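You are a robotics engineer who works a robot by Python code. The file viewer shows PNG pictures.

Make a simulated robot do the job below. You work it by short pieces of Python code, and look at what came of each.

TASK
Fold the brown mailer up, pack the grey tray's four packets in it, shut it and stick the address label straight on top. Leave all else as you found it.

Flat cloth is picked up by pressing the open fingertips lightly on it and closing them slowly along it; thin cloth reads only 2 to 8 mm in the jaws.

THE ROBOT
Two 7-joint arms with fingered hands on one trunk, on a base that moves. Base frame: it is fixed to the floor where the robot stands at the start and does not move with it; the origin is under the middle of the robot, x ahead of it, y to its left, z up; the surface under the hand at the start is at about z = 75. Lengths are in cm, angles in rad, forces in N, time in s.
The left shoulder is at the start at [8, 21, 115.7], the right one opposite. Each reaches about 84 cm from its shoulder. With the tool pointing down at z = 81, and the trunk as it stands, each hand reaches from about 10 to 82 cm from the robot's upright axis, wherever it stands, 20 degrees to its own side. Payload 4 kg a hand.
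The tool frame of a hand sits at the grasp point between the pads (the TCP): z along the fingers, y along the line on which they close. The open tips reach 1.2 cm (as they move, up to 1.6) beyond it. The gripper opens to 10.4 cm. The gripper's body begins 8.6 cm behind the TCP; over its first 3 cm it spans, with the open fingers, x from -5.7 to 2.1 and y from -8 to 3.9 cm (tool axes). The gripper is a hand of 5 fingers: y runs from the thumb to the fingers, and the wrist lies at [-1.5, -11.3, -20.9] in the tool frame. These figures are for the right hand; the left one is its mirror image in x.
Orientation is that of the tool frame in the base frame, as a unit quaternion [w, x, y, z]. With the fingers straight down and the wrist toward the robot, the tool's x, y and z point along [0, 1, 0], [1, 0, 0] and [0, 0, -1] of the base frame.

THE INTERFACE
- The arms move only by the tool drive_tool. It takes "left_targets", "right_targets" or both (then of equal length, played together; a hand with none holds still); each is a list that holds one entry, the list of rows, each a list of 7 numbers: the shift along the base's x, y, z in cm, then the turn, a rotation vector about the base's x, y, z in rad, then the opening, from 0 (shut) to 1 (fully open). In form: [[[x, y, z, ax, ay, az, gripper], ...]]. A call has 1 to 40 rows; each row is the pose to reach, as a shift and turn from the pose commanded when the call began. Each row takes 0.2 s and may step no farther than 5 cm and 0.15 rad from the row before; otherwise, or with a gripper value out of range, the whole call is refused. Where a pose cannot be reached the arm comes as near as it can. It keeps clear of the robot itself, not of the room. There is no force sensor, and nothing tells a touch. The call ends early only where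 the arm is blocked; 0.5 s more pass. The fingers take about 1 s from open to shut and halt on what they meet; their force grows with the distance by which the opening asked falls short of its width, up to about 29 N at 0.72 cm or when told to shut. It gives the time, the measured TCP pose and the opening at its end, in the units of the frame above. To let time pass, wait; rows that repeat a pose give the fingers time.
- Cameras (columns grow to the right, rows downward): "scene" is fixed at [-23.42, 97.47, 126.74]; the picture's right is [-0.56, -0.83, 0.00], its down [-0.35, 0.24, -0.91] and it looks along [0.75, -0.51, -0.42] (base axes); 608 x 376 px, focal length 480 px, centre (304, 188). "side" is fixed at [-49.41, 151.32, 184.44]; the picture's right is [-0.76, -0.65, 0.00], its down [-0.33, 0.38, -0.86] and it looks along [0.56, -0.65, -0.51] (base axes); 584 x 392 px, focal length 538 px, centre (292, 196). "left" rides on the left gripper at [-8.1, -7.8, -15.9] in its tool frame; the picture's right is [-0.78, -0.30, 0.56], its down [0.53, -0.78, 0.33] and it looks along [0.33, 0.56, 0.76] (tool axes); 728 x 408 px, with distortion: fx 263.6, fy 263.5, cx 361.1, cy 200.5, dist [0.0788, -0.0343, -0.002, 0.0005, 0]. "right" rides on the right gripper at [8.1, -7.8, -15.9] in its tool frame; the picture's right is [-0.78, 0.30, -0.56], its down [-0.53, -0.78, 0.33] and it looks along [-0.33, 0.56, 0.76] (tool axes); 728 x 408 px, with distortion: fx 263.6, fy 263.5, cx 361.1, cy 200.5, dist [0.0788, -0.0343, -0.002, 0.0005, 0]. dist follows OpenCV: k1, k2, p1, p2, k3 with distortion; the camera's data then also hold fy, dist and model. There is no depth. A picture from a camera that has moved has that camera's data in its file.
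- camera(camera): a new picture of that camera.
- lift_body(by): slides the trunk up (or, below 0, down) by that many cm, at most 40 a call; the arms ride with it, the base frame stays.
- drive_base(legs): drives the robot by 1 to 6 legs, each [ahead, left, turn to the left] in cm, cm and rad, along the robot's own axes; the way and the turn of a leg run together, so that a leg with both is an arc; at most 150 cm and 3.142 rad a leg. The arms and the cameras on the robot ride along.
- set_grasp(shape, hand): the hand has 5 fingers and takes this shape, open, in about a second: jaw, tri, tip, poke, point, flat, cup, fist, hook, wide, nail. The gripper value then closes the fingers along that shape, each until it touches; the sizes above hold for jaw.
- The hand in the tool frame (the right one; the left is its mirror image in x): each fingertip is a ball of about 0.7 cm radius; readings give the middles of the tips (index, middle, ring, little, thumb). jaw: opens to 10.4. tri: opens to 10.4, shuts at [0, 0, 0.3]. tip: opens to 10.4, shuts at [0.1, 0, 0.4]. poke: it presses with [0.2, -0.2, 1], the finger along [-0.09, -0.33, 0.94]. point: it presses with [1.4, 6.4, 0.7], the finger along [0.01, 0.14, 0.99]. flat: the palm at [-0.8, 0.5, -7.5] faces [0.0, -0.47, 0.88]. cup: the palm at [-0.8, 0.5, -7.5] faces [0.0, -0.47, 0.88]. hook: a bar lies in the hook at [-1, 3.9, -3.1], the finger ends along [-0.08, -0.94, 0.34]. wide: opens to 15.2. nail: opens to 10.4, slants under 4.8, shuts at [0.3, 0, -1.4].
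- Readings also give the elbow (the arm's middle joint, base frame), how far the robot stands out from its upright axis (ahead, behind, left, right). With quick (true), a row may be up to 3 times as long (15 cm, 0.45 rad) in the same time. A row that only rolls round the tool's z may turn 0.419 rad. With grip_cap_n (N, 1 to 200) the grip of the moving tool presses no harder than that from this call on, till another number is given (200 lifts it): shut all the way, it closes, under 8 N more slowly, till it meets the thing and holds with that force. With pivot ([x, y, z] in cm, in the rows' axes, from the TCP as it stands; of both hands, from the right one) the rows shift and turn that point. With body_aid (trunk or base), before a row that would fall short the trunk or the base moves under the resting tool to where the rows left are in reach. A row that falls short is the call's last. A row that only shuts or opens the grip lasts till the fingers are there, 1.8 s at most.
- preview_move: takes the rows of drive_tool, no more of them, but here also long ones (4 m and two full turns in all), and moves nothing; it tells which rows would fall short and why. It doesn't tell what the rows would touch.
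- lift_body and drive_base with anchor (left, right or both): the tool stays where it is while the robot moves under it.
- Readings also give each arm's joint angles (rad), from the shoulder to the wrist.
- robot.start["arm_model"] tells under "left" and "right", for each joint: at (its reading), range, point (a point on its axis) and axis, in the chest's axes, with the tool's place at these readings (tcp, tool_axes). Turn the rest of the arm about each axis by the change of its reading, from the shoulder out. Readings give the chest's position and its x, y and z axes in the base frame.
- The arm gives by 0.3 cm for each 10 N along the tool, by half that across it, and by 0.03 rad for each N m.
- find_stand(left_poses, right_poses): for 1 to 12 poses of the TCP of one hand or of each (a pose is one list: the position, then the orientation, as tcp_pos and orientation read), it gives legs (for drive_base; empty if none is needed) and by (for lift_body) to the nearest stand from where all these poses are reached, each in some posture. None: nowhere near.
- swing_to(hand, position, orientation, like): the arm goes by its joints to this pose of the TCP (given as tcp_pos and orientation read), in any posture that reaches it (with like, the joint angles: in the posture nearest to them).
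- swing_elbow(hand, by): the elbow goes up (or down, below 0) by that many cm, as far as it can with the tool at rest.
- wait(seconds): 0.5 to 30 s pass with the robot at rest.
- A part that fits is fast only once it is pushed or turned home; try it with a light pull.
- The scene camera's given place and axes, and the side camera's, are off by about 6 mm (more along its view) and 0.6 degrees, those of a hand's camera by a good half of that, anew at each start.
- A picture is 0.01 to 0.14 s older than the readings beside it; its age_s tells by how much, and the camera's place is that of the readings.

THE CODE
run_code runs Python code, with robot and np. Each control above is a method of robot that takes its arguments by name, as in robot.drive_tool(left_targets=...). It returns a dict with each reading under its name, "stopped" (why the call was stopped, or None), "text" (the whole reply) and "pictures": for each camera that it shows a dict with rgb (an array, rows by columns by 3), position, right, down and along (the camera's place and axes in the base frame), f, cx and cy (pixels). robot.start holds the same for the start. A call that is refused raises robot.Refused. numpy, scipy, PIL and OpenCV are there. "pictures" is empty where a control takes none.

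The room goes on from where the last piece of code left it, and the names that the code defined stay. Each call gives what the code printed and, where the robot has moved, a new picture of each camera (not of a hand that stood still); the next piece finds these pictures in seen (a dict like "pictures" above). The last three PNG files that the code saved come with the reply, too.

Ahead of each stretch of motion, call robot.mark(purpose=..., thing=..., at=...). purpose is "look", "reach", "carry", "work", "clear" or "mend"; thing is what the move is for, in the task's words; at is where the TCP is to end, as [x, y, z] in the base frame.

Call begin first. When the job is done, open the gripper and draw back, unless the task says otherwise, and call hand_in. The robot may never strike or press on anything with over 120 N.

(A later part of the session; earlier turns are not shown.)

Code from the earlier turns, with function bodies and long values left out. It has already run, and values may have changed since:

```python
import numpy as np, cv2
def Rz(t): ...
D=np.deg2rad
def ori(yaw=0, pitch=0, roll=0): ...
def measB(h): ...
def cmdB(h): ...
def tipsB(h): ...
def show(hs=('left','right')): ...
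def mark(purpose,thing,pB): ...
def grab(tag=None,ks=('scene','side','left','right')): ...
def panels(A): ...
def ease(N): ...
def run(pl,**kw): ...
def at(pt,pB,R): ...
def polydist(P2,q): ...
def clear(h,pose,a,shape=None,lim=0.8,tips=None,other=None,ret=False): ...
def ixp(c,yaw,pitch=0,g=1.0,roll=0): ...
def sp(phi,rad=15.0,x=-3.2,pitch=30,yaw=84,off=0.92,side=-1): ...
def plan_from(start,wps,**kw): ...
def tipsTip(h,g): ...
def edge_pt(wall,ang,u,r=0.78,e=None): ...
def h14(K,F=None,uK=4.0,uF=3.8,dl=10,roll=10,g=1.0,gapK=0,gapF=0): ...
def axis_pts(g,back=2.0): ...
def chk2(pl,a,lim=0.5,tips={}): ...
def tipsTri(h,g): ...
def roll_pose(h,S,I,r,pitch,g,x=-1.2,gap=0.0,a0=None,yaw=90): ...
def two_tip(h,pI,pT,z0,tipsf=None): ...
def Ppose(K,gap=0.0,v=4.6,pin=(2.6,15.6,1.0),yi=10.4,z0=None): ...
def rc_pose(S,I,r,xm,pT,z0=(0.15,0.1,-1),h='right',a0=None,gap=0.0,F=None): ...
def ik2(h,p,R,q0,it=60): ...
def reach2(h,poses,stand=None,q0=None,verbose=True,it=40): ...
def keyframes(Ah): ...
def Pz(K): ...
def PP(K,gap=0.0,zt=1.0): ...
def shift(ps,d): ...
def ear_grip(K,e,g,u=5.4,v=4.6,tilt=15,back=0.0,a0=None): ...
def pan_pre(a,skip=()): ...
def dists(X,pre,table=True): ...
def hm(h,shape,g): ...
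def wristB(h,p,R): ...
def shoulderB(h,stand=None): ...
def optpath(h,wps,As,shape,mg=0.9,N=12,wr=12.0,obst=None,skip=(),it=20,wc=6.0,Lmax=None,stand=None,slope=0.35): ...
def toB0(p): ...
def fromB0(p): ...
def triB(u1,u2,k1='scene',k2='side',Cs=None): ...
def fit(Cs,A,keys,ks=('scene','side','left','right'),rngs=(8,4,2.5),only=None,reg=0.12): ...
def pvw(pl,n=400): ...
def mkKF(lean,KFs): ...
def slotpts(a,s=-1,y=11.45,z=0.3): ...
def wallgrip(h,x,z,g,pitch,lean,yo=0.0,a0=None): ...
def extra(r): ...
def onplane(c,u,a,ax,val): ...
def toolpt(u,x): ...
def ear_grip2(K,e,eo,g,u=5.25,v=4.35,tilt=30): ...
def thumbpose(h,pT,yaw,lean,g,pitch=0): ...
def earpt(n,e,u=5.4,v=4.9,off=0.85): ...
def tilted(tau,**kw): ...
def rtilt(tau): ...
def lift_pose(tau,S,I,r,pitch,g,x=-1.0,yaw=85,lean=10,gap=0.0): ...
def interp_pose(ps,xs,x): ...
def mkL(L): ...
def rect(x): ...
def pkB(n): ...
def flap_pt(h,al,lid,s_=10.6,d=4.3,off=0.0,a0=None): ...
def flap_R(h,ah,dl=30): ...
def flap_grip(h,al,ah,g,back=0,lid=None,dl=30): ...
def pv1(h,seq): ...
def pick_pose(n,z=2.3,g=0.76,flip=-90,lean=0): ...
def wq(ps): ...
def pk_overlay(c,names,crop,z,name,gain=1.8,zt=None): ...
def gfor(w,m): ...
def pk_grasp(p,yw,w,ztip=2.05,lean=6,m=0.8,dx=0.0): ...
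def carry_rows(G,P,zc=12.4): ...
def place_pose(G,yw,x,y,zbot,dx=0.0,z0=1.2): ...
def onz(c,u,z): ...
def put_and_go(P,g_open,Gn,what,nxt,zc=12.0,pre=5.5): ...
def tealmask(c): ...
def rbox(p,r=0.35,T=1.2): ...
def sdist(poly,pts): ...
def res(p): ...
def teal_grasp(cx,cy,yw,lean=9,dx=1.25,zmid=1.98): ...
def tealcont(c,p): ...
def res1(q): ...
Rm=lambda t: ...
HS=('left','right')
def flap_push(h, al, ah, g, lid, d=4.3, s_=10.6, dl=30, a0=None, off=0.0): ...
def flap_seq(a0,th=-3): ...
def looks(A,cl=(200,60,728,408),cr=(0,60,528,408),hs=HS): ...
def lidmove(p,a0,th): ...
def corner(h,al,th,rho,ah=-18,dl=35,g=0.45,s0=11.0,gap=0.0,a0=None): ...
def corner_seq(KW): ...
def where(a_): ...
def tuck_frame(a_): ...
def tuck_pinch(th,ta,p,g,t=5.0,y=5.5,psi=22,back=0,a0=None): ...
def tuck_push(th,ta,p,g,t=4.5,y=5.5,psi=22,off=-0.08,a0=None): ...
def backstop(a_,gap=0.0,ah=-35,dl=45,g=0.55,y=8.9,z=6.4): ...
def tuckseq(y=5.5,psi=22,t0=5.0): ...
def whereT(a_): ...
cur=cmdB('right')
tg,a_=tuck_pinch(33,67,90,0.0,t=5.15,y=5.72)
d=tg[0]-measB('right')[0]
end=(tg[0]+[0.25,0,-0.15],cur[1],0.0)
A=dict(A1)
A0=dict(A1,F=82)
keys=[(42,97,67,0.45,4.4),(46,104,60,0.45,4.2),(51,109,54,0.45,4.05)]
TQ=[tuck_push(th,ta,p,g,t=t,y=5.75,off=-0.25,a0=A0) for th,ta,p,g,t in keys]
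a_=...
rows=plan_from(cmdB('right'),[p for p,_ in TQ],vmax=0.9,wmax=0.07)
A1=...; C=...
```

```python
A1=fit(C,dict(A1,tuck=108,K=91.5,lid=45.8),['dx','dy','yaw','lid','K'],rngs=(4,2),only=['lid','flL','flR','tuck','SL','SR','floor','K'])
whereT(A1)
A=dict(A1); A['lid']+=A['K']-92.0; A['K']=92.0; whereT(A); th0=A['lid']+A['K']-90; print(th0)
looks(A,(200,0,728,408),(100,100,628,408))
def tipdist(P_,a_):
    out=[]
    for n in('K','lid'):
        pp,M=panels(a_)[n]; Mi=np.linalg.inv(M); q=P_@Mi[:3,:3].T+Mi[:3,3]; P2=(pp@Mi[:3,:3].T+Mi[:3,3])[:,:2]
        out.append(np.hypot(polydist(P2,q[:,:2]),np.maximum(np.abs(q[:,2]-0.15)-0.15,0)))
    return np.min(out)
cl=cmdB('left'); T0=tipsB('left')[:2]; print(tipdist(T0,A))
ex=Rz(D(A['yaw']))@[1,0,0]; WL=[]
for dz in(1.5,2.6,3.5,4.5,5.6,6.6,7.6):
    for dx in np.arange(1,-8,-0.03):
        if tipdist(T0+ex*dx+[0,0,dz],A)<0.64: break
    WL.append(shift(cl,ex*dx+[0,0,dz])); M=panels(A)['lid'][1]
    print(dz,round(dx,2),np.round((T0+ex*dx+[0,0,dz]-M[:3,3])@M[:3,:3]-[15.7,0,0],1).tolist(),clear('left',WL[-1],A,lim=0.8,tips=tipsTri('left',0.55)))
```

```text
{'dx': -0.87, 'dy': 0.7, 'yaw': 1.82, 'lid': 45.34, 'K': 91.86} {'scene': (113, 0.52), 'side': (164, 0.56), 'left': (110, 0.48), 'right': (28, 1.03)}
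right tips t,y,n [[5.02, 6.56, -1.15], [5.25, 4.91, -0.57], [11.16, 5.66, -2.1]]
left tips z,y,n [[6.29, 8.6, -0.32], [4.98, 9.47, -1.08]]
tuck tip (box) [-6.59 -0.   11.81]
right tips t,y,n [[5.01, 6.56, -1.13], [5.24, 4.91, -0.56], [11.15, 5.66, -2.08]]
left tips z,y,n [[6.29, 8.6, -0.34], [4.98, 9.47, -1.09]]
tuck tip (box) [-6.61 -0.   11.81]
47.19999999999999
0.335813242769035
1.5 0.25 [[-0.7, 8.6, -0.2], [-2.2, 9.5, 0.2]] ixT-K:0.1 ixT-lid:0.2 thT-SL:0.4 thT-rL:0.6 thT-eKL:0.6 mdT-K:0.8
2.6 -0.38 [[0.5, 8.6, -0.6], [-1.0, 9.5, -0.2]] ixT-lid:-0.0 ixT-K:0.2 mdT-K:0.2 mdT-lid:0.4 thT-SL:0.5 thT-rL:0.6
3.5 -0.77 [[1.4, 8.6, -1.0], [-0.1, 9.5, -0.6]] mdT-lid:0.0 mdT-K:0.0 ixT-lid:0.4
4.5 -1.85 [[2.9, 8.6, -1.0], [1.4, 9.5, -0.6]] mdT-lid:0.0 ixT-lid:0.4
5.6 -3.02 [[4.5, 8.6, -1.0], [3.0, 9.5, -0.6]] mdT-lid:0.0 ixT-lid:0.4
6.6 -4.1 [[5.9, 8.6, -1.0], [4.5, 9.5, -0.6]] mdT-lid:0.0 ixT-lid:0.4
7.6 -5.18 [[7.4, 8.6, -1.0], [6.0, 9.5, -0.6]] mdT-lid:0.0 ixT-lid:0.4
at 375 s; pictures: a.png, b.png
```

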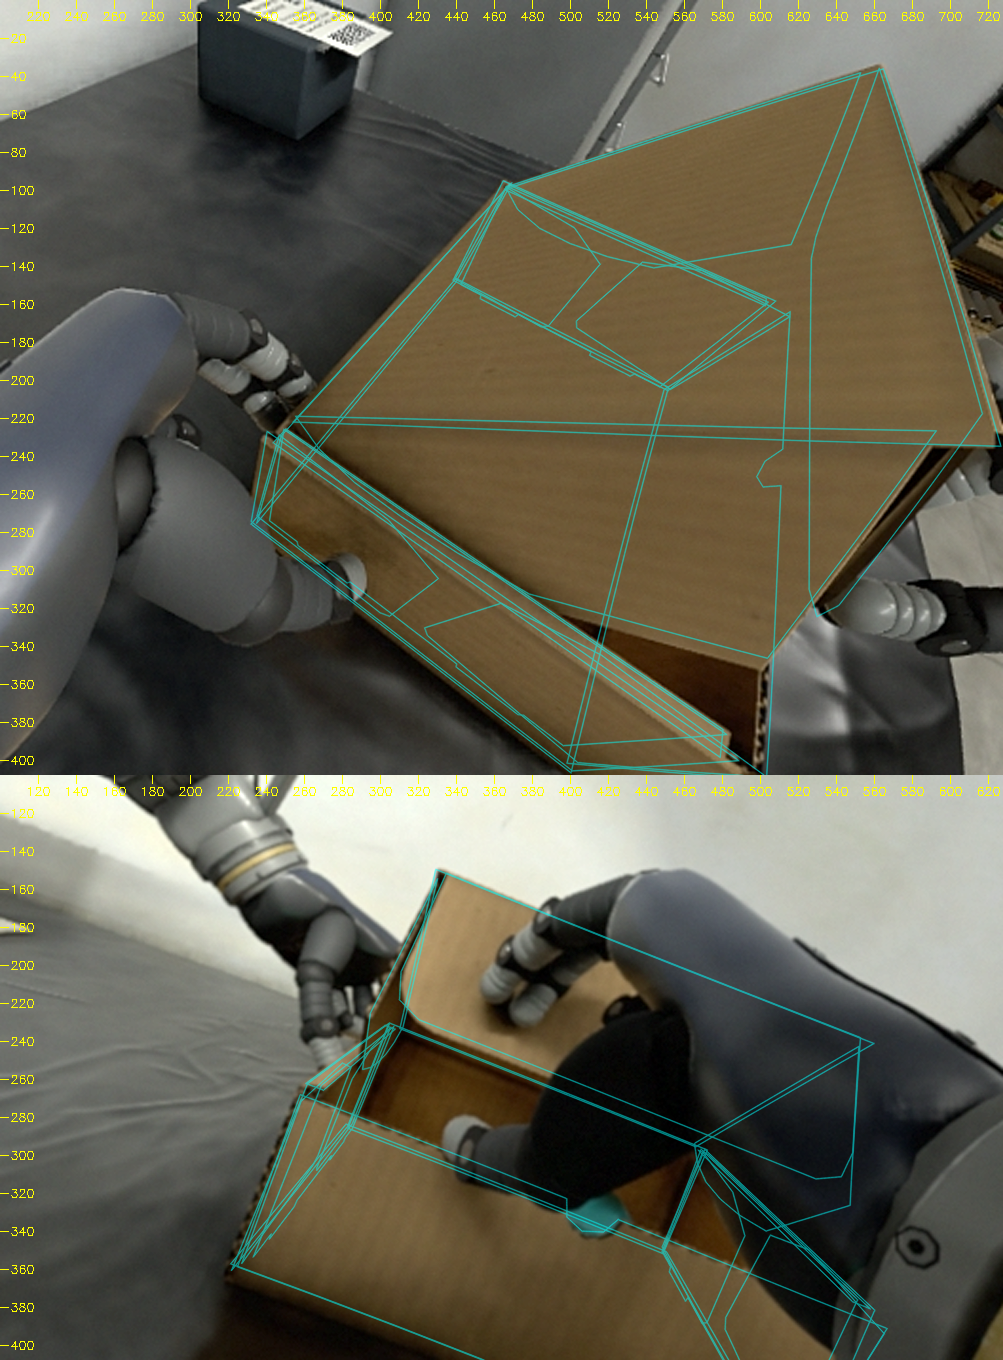

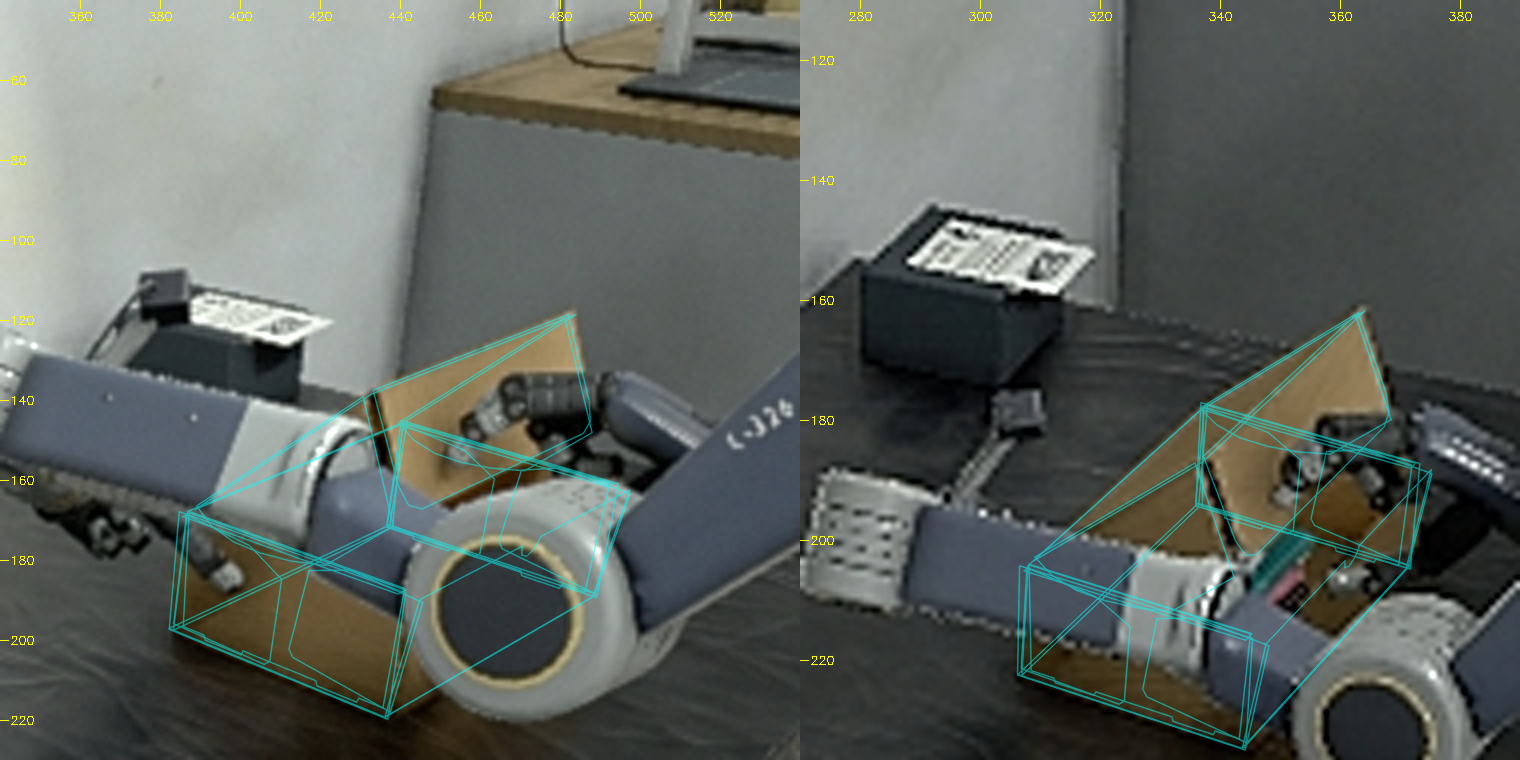

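```python
WL=[]
for dz in(1.5,2.6,3.5,4.5,5.8,7.1):
    for dx in np.arange(1,-8,-0.03):
        if tipdist(T0+ex*dx+[0,0,dz],A)<0.52: break
    WL.append(shift(cl,ex*dx+[0,0,dz]))
rows1=plan_from(cl,WL,vmax=1.8); print(len(rows1))
pm=T0[1]+WL[-1][0]-cl[0]
curR=cmdB('right')
r0=tuck_push(th0,108,54,0.45,t=5.13,y=5.75,off=-0.15,a0=A)[0]; print(np.round(r0[0]-curR[0],2))
L2=[];R2=[];As=[]
for t in np.linspace(0,1,7)[1:]:
    th=th0+(71-th0)*t
    L2.append(shift(WL[-1],lidmove(pm,A,th+90-A['K'])-pm+[0,0,-0.15*t]))
    ps,a_=tuck_push(th,108-2*t*t,54-4*t,0.45,t=5.13-1.75*t,y=5.75,off=-0.15,a0=A); R2.append(shift(ps,curR[0]-r0[0])); As.append(a_)
chk2({'left':L2,'right':R2},As,1.0,{'left':tipsTri,'right':tipsTri})
pl={'left':rows1+L2,'right':[curR]*len(rows1)+R2}
n1=len(rows1)+3
if pvw(pl,30):
    mark('work','mailer lid',L2[-1][0])
    r=run({h:pl[h][:n1] for h in HS}); show()
    C=grab('lid59')
    A1=fit(C,As[2],['dx','dy','yaw','lid'],rngs=(8,4,2),only=['lid','flL','flR','tuck','SL','SR','floor','K'])
    looks(A1,(200,0,728,408),(100,100,628,408)); whereT(A1)
```

```text
7
[-0.22  0.07  0.  ]
0  L[-0.5, 12.1, 12.9] mdT-lid:-0.1 ixT-lid:0.3 mdM-lid:0.9 mdT-flL:0.9 R[-9.7, 6.0, 11.1] mdT-tuck:-0.4 ixT-tuck:0.3 mdM-tuck:0.3 thT-F:0.8 ixM-tuck:0.9
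1  L[-0.8, 12.1, 12.6] mdT-lid:-0.2 ixT-lid:0.4 mdM-lid:0.9 mdT-flL:0.9 R[-10.0, 6.0, 10.4] mdT-tuck:-0.4 mdM-tuck:0.2 ixT-tuck:0.2 ixM-tuck:0.8 thT-F:1.0
2  L[-1.0, 12.1, 12.3] mdT-lid:-0.2 ixT-lid:0.5 mdM-lid:0.8 mdT-flL:0.9 R[-10.2, 6.0, 9.7] mdT-tuck:-0.4 mdM-tuck:0.1 ixT-tuck:0.2 ixM-tuck:0.7
3  L[-1.2, 12.1, 12.0] mdT-lid:-0.2 ixT-lid:0.5 mdM-lid:0.8 mdT-flL:0.9 R[-10.5, 6.0, 9.0] mdT-tuck:-0.4 mdM-tuck:0.1 ixT-tuck:0.2 ixM-tuck:0.7
4  L[-1.4, 12.1, 11.6] mdT-lid:-0.2 ixT-lid:0.6 mdM-lid:0.7 mdT-flL:0.9 R[-10.6, 5.9, 8.3] mdT-tuck:-0.4 mdM-tuck:0.0 ixT-tuck:0.2 ixM-tuck:0.6
5  L[-1.6, 12.1, 11.3] mdT-lid:-0.3 mdM-lid:0.6 ixT-lid:0.6 mdT-flL:0.8 R[-10.8, 5.9, 7.6] mdT-tuck:-0.4 mdM-tuck:-0.1 ixT-tuck:0.1 ixM-tuck:0.5 mdM-lid:0.9
every row is in reach
left fin
left tri tcpB [-0.91 12.13 12.54] err [0.08 0.04 0.23] rot err [-0.004 -0.01   0.006] w 5.73
   tips tool [[-0.91, 3.53, 0.35], [0.84, 3.66, 0.34], [2.51, -0.67, -5.43], [3.57, -0.93, -6.18], [0.01, -3.62, 0.33]]
   tips B [[1.44, 9.36, 12.97], [2.28, 10.29, 11.74], [1.79, 17.1, 14.61], [2.32, 18.29, 14.4], [-3.99, 14.05, 12.26]]
   q [0.209, 0.698, -0.223, 1.187, 1.131, -1.676, -0.264] elbowB [-29.4  28.5  15.7]
right tri tcpB [-10.44   5.96   9.73] err [-0.19  0.    0.02] rot err [-0.001 -0.    -0.   ] w 4.59
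   tips tool [[0.91, 3.07, 0.44], [-0.95, 2.99, 0.39], [-2.48, -0.68, -5.51], [-3.69, -0.83, -6.17], [-0.01, -3.14, 0.33]]
   tips B [[-8.53, 7.04, 12.11], [-8.01, 5.31, 11.65], [-14.01, 1.49, 11.77], [-14.19, 0.11, 11.75], [-12.13, 6.02, 7.06]]
   q [-0.731, -0.368, -0.157, 1.869, -1.74, -0.686, 1.932] elbowB [-48.3 -29.4  12.3]
base [-50.6   0.3] 0.131 chest z 114.75 t 377.1
{'dx': -0.96, 'dy': 0.66, 'yaw': 3.16, 'lid': 52.25} {'scene': (169, 0.33), 'side': (158, 0.54), 'left': (79, 0.79), 'right': (29, 0.57)}
right tips t,y,n [[5.28, 6.78, -0.82], [5.59, 5.03, -0.28], [11.22, 5.97, -2.71]]
left tips z,y,n [[12.98, 8.55, 4.53], [11.72, 9.44, 3.68]]
tuck tip (box) [-7.01 -0.   10.08]
at 377 s; pictures: scene, right, left, side, a.png, b.png
```

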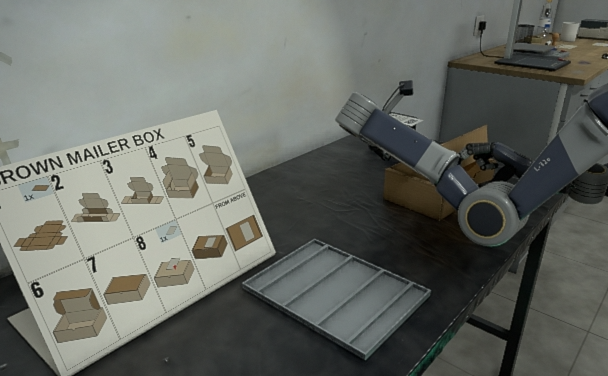

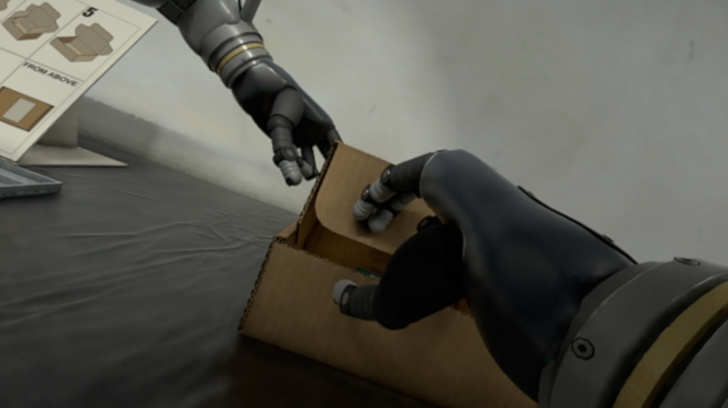

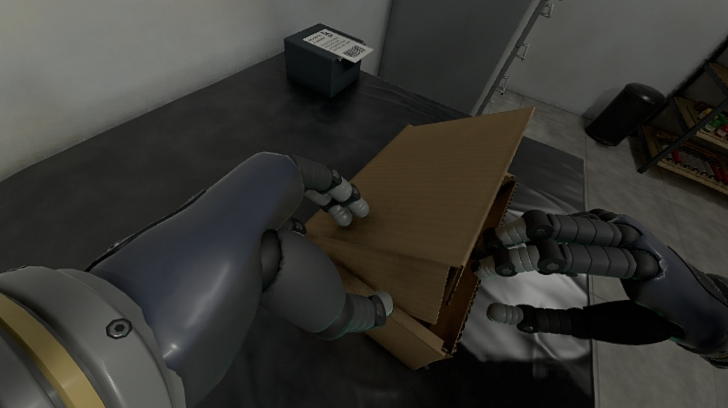

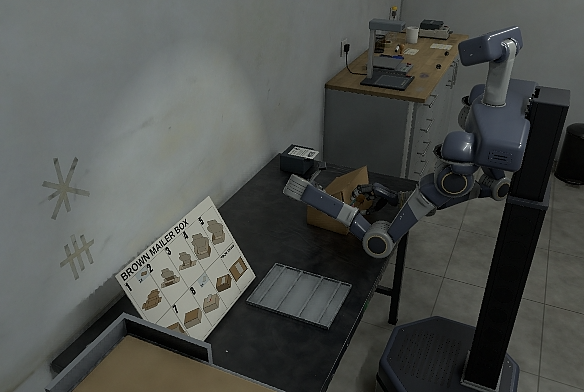

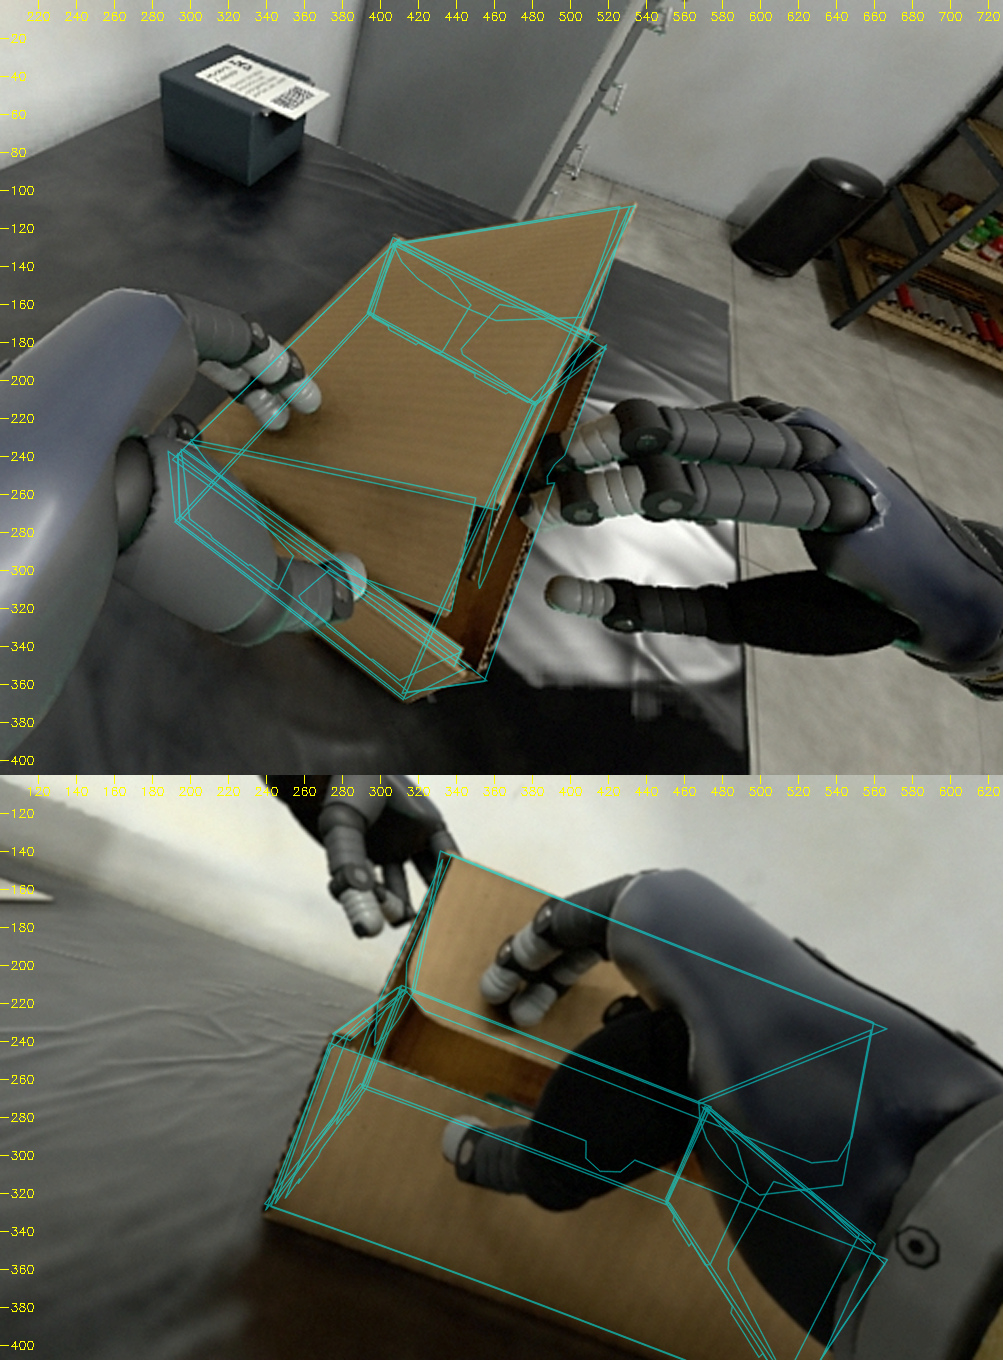

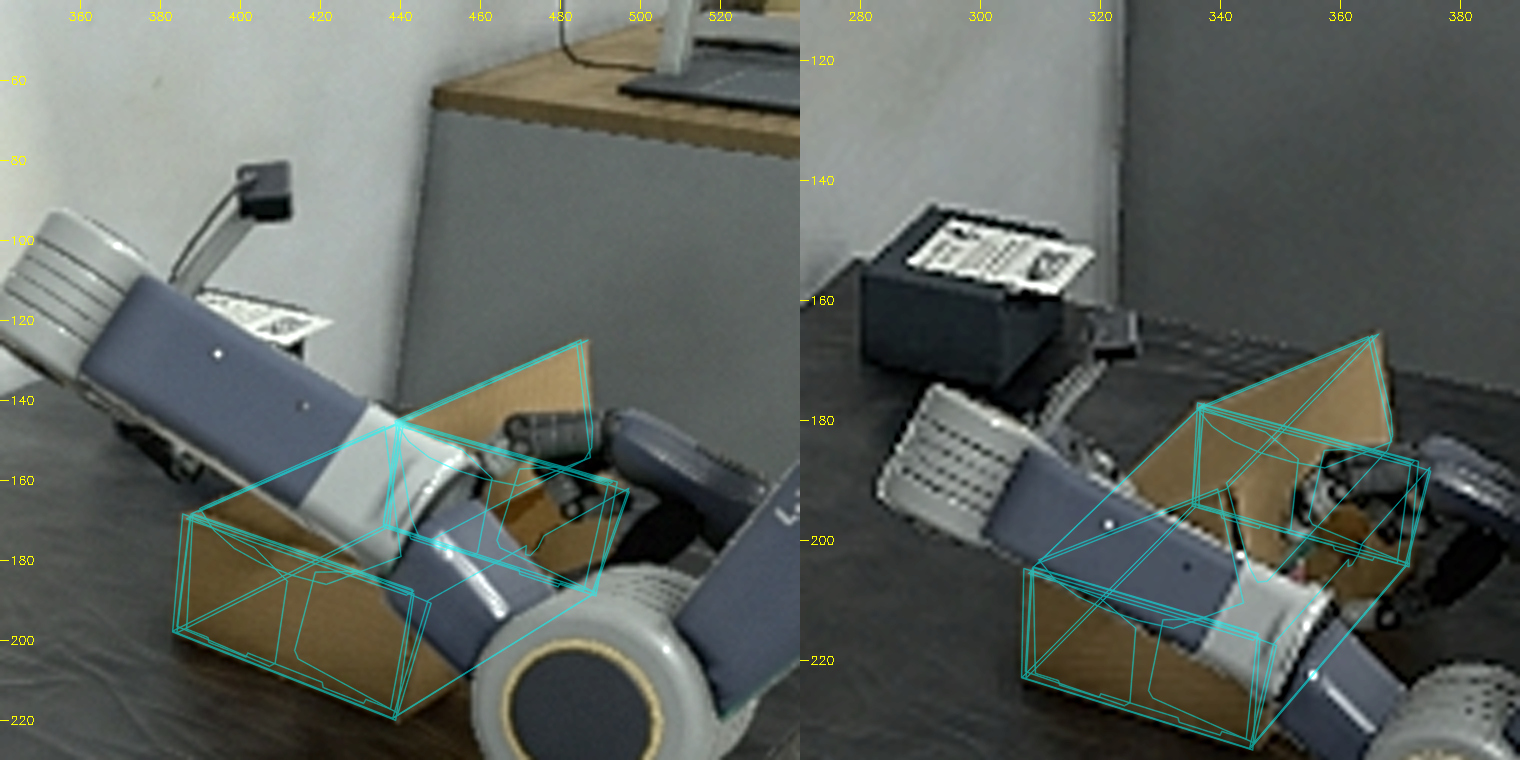

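```python
A=dict(A1,tuck=110); th0=A['lid']+A['K']-90
cl=cmdB('left'); curR=cmdB('right'); pm=tipsB('left')[1]
r0=tuck_push(th0,110,52,0.45,t=5.45,y=5.9,off=-0.15,a0=A)[0]; print(np.round(r0[0]-curR[0],2))
L2=[];R2=[];As=[]
for t in np.linspace(0,1,7)[1:]:
    th=th0+(72-th0)*t
    L2.append(shift(cl,lidmove(pm,A,th+90-A['K'])-pm+[0,0,-0.2*t]))
    ps,a_=tuck_push(th,110-3*t*t,52-2*t,0.45,t=5.45-2.3*t,y=5.9,off=-0.15,a0=A); R2.append(shift(ps,curR[0]-r0[0])); As.append(a_)
print([np.round(p[0],1).tolist() for p in R2])
chk2({'left':L2[-2:],'right':R2[-2:]},As[-2:],1.3,{'left':tipsTri,'right':tipsTri})
pl={'left':L2,'right':R2}
if pvw(pl,30):
    r=run(pl); show()
    C=grab('lid72')
    A1=fit(C,As[-1],['dx','dy','yaw','lid'],rngs=(8,4,2),only=['lid','flL','flR','tuck','SL','SR','floor','K'])
    looks(A1,(200,0,728,408),(100,100,628,408)); whereT(A1)
```

```text
[-0.24 -0.04 -0.01]
[[-10.3, 6.0, 9.3], [-10.5, 5.9, 9.0], [-10.6, 5.9, 8.6], [-10.7, 5.9, 8.3], [-10.8, 5.9, 7.9], [-11.0, 5.9, 7.5]]
0  L[-1.8, 12.1, 11.1] mdT-lid:-0.6 ixT-lid:0.3 mdM-lid:0.3 mdT-flL:0.8 mdM-flL:1.0 ixM-lid:1.2 R[-10.8, 5.9, 7.9] mdT-tuck:-0.4 mdM-tuck:-0.1 ixT-tuck:0.1 ixM-tuck:0.4 mdM-lid:0.9 mdP-tuck:1.1 ixM-lid:1.2
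1  L[-1.9, 12.0, 10.8] mdT-lid:-0.6 mdM-lid:0.3 ixT-lid:0.3 mdT-flL:0.8 mdM-flL:1.0 ixM-lid:1.2 R[-11.0, 5.9, 7.5] mdT-tuck:-0.4 mdM-tuck:-0.1 ixT-tuck:0.1 ixM-tuck:0.4 mdM-lid:0.7 ixM-lid:0.9 mdP-tuck:1.0
every row is in reach
left fin
left tri tcpB [-1.59 12.07 11.48] err [0.33 0.03 0.66] rot err [-0.014 -0.025  0.01 ] w 5.69
   tips tool [[-0.91, 3.53, 0.35], [0.82, 3.77, 0.36], [2.51, -0.67, -5.43], [3.57, -0.93, -6.18], [0.01, -3.62, 0.33]]
   tips B [[0.77, 9.31, 11.97], [1.7, 10.15, 10.75], [1.06, 17.07, 13.54], [1.59, 18.26, 13.32], [-4.66, 13.98, 11.14]]
   q [0.22, 0.653, -0.222, 1.215, 1.131, -1.66, -0.291] elbowB [-30.2  28.4  14.8]
right tri tcpB [-11.25   6.03   7.37] err [-0.29  0.11 -0.17] rot err [ 0.001 -0.001  0.002] w 4.69
   tips tool [[0.91, 3.07, 0.44], [-0.92, 3.05, 0.33], [-2.48, -0.68, -5.51], [-3.69, -0.83, -6.17], [-0.01, -3.14, 0.33]]
   tips B [[-9.29, 7.15, 9.68], [-8.75, 5.44, 9.29], [-14.63, 1.47, 9.53], [-14.77, 0.09, 9.51], [-13.03, 6.05, 4.76]]
   q [-0.75, -0.391, -0.136, 1.824, -1.778, -0.661, 2.019] elbowB [-48.3 -29.9  12.9]
base [-50.6   0.3] 0.131 chest z 114.71 t 378.9
{'dx': -1.11, 'dy': 0.6, 'yaw': 3.29, 'lid': 66.19} {'scene': (118, 0.42), 'side': (134, 0.32), 'left': (91, 0.96), 'right': (16, 0.39)}
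right tips t,y,n [[4.09, 7.01, -0.93], [4.44, 5.27, -0.47], [9.3, 6.12, -4.31]]
left tips z,y,n [[12.0, 8.59, 5.06], [10.75, 9.37, 4.13]]
tuck tip (box) [-7.12 -0.    6.55]
at 379 s; pictures: scene, right, left, side, a.png, b.png
```

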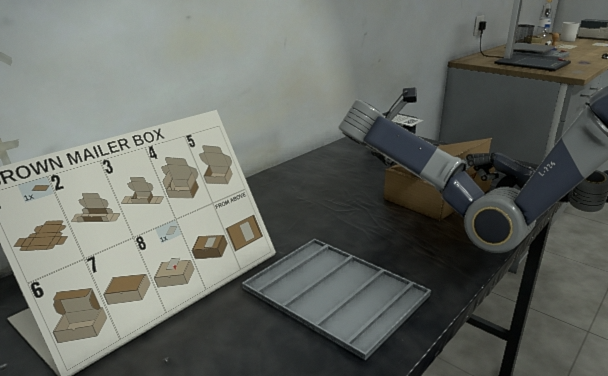

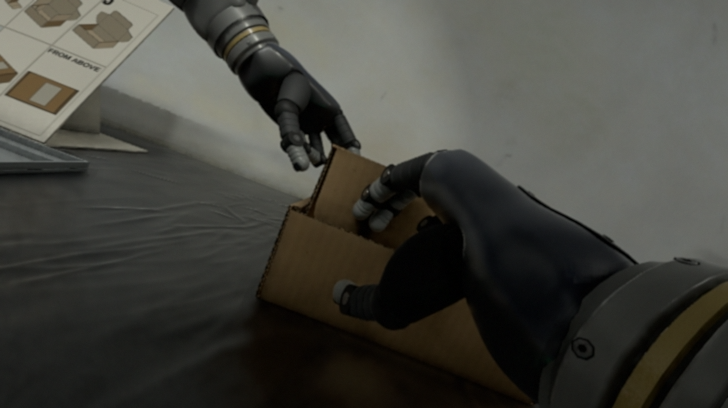

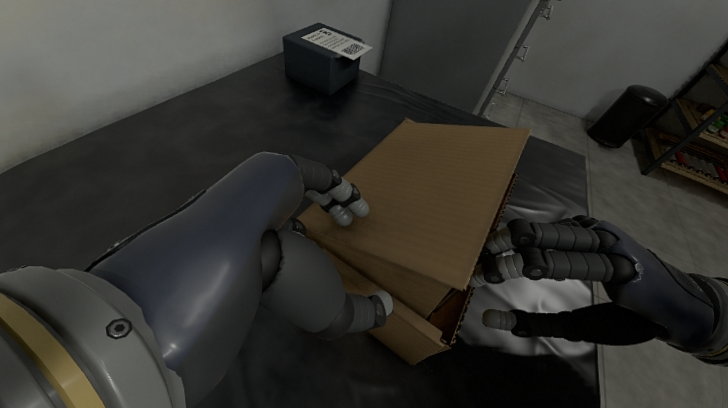

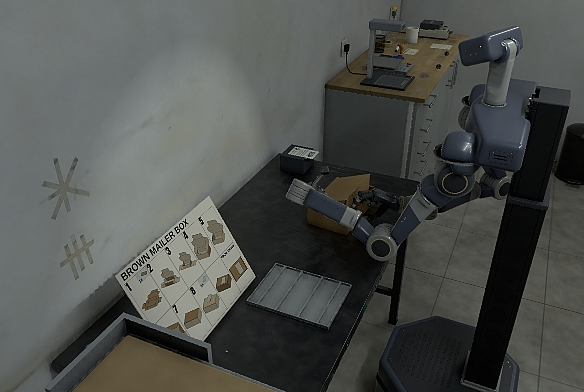

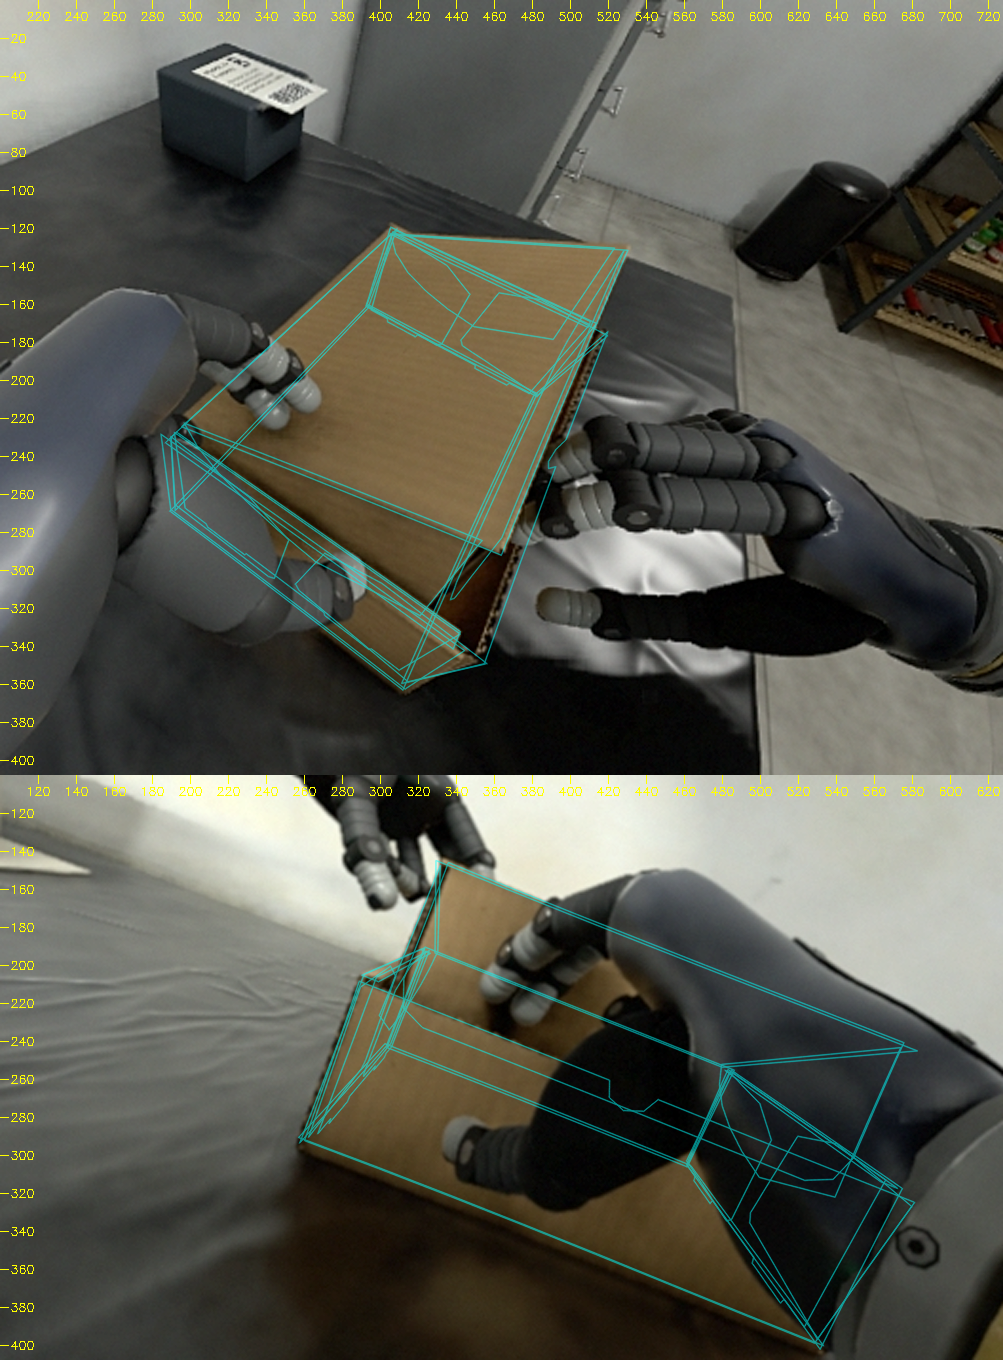

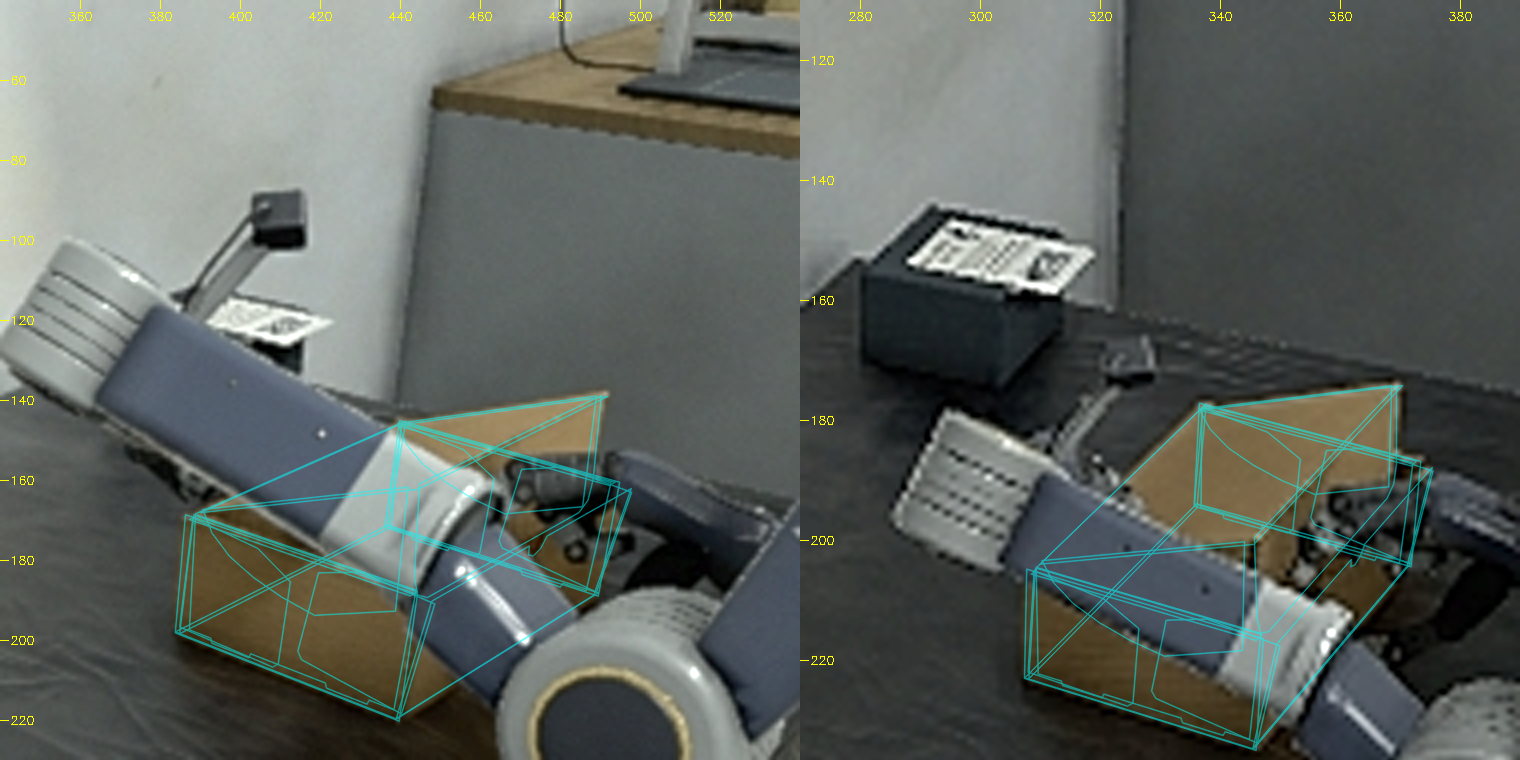

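```python
A=dict(A1,tuck=98); th0=A['lid']+A['K']-90
def lid_press(th,p=38,g=0.68,s=12.9,y=2.0,psi=15,gap=0.0,a0=None):
    a_=dict(a0 or A); a_['lid']=th+90-a_['K']; a_['tuck']=np.interp(th,[68,90],[98,86]); M=panels(a_)['lid'][1]; nrm=-M[:3,2]
    c_=(M@[15.7+s,y,0.0,1])[:3]; R=ori(a_['yaw'],p,psi); T_=np.array(tipsTri('right',g))[:2]; mid=T_.mean(0)
    lead=min((R@(q-mid))@nrm for q in T_)
    return (at(mid,c_+nrm*(0.62-lead+gap),R),R,g),a_
curR=cmdB('right')
top,_=lid_press(th0,gap=0.9,s=13.3); on,_=lid_press(th0)
b1=shift(curR,[-1.2,-0.3,1.2])
m=interp_pose([curR,top],[0,1],0.6); m=(np.array([-11.9,3.9,10.9]),m[1],0.62)
rows1=plan_from(curR,[b1,m,top,on],vmax=1.8,wmax=0.1,gmax=0.12)
chk2({'right':rows1},A,0.7,{'right':tipsTri})
PRS=[lid_press(th) for th in np.linspace(th0,91.5,6)[1:]]
chk2({'right':[p for p,_ in PRS]},[a for _,a in PRS],1.2,{'right':tipsTri})
cl=cmdB('left'); Lup=shift(cl,[0.8,2.0,4.0])
rows2=plan_from(on,[p for p,_ in PRS],vmax=1.2)
L2=[interp_pose([cl,Lup],[0,1],s) for s in ease(len(rows2))]
pl={'right':rows1+rows2,'left':[cl]*len(rows1)+L2}
print(len(rows1),len(rows2))
if pvw(pl,30):
    mark('work','mailer lid',rows2[-1][0])
    r=run(pl); show()
    C=grab('lidshut')
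    A1=fit(C,dict(PRS[-1][1],lid=87),['dx','dy','yaw'],rngs=(5,3,2),only=['SL','SR','floor','K','rL','rR'])
    looks(A1,(200,0,728,408),(100,100,628,408))
```

```text
0  R[-11.5, 5.8, 8.1] mdT-tuck:-0.5 mdM-tuck:-0.1 ixT-tuck:0.0 ixM-tuck:0.5
1  R[-11.9, 5.1, 9.2] mdT-tuck:-0.0 mdM-tuck:0.5 ixT-tuck:0.5
2  R[-11.8, 4.3, 10.3] mdT-tuck:-0.1 ixT-tuck:0.3 mdM-tuck:0.3 mdM-lid:0.5
3  R[-11.1, 3.5, 11.2] mdT-tuck:-0.7 mdT-lid:-0.6 ixT-tuck:-0.4 ixT-lid:-0.3 mdM-lid:0.0 mdM-tuck:0.0 ixM-tuck:0.5
4  R[-10.1, 2.8, 11.8] mdT-lid:-0.2 ixT-lid:0.0 ixT-tuck:0.2 mdT-tuck:0.3 mdM-lid:0.7
5  R[-9.1, 2.1, 12.0] mdT-lid:0.4 ixT-lid:0.7
6  R[-9.0, 2.1, 11.4] mdT-lid:-0.1 ixT-lid:0.1 rgP-tuck:0.7 rgM-tuck:0.7
0  R[-9.4, 2.1, 10.5] mdT-lid:-0.1 ixT-lid:0.2 mdM-lid:0.8 rgP-tuck:0.8 rgM-tuck:0.8 rgP-lid:0.9 rgM-lid:0.9
1  R[-9.7, 2.0, 9.5] mdT-lid:-0.1 ixT-lid:0.2 mdM-lid:0.9 rgP-tuck:1.0 rgM-tuck:1.0 rgP-lid:1.0 rgM-lid:1.0
2  R[-10.0, 2.0, 8.5] mdT-lid:-0.1 ixT-lid:0.2 mdM-lid:0.9 rgP-tuck:1.1 rgM-tuck:1.1 rgP-lid:1.2 rgM-lid:1.2
3  R[-10.1, 2.0, 7.5] mdT-lid:-0.1 ixT-lid:0.3 mdM-lid:0.9
4  R[-10.2, 2.0, 6.4] mdT-lid:-0.1 ixT-lid:0.3 mdM-lid:0.9 rgP-F:1.0 rgM-F:1.0
7 6
every row is in reach
left fin
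left tri tcpB [-1.38 13.98 14.81] err [-0.27 -0.06 -0.01] rot err [-0.004 -0.002  0.001] w 5.59
   tips tool [[-0.91, 3.53, 0.35], [0.95, 3.6, 0.37], [2.51, -0.67, -5.43], [3.57, -0.93, -6.18], [0.01, -3.62, 0.33]]
   tips B [[0.96, 11.2, 15.22], [1.78, 12.21, 13.89], [1.36, 18.94, 16.86], [1.89, 20.13, 16.64], [-4.45, 15.92, 14.56]]
   q [0.239, 0.737, -0.208, 1.204, 1.145, -1.749, -0.232] elbowB [-28.3  29.4  16.2]
right tri tcpB [-10.23   1.95   6.44] err [ 0.   -0.07  0.  ] rot err [-0.003 -0.003  0.006] w 7.05
   tips tool [[0.84, 4.17, 0.39], [-0.83, 4.29, 0.44], [-2.48, -0.68, -5.51], [-3.69, -0.83, -6.17], [-0.01, -4.31, 0.29]]
   tips B [[-6.91, 3.08, 8.89], [-6.42, 1.5, 8.59], [-13.4, -2.07, 9.71], [-13.64, -3.43, 9.88], [-13.44, 1.8, 3.55]]
   q [-0.586, -0.422, -0.168, 1.986, -1.241, -0.635, 1.452] elbowB [-50.2 -28.9  13.3]
base [-50.6   0.3] 0.131 chest z 114.75 t 382.1
{'dx': 0.1, 'dy': 0.77, 'yaw': 13.52} {'scene': (72, 0.44), 'side': (142, 0.39), 'left': (48, 0.67), 'right': (48, 0.78)}
at 382 s; pictures: scene, right, left, side, a.png, b.png
```

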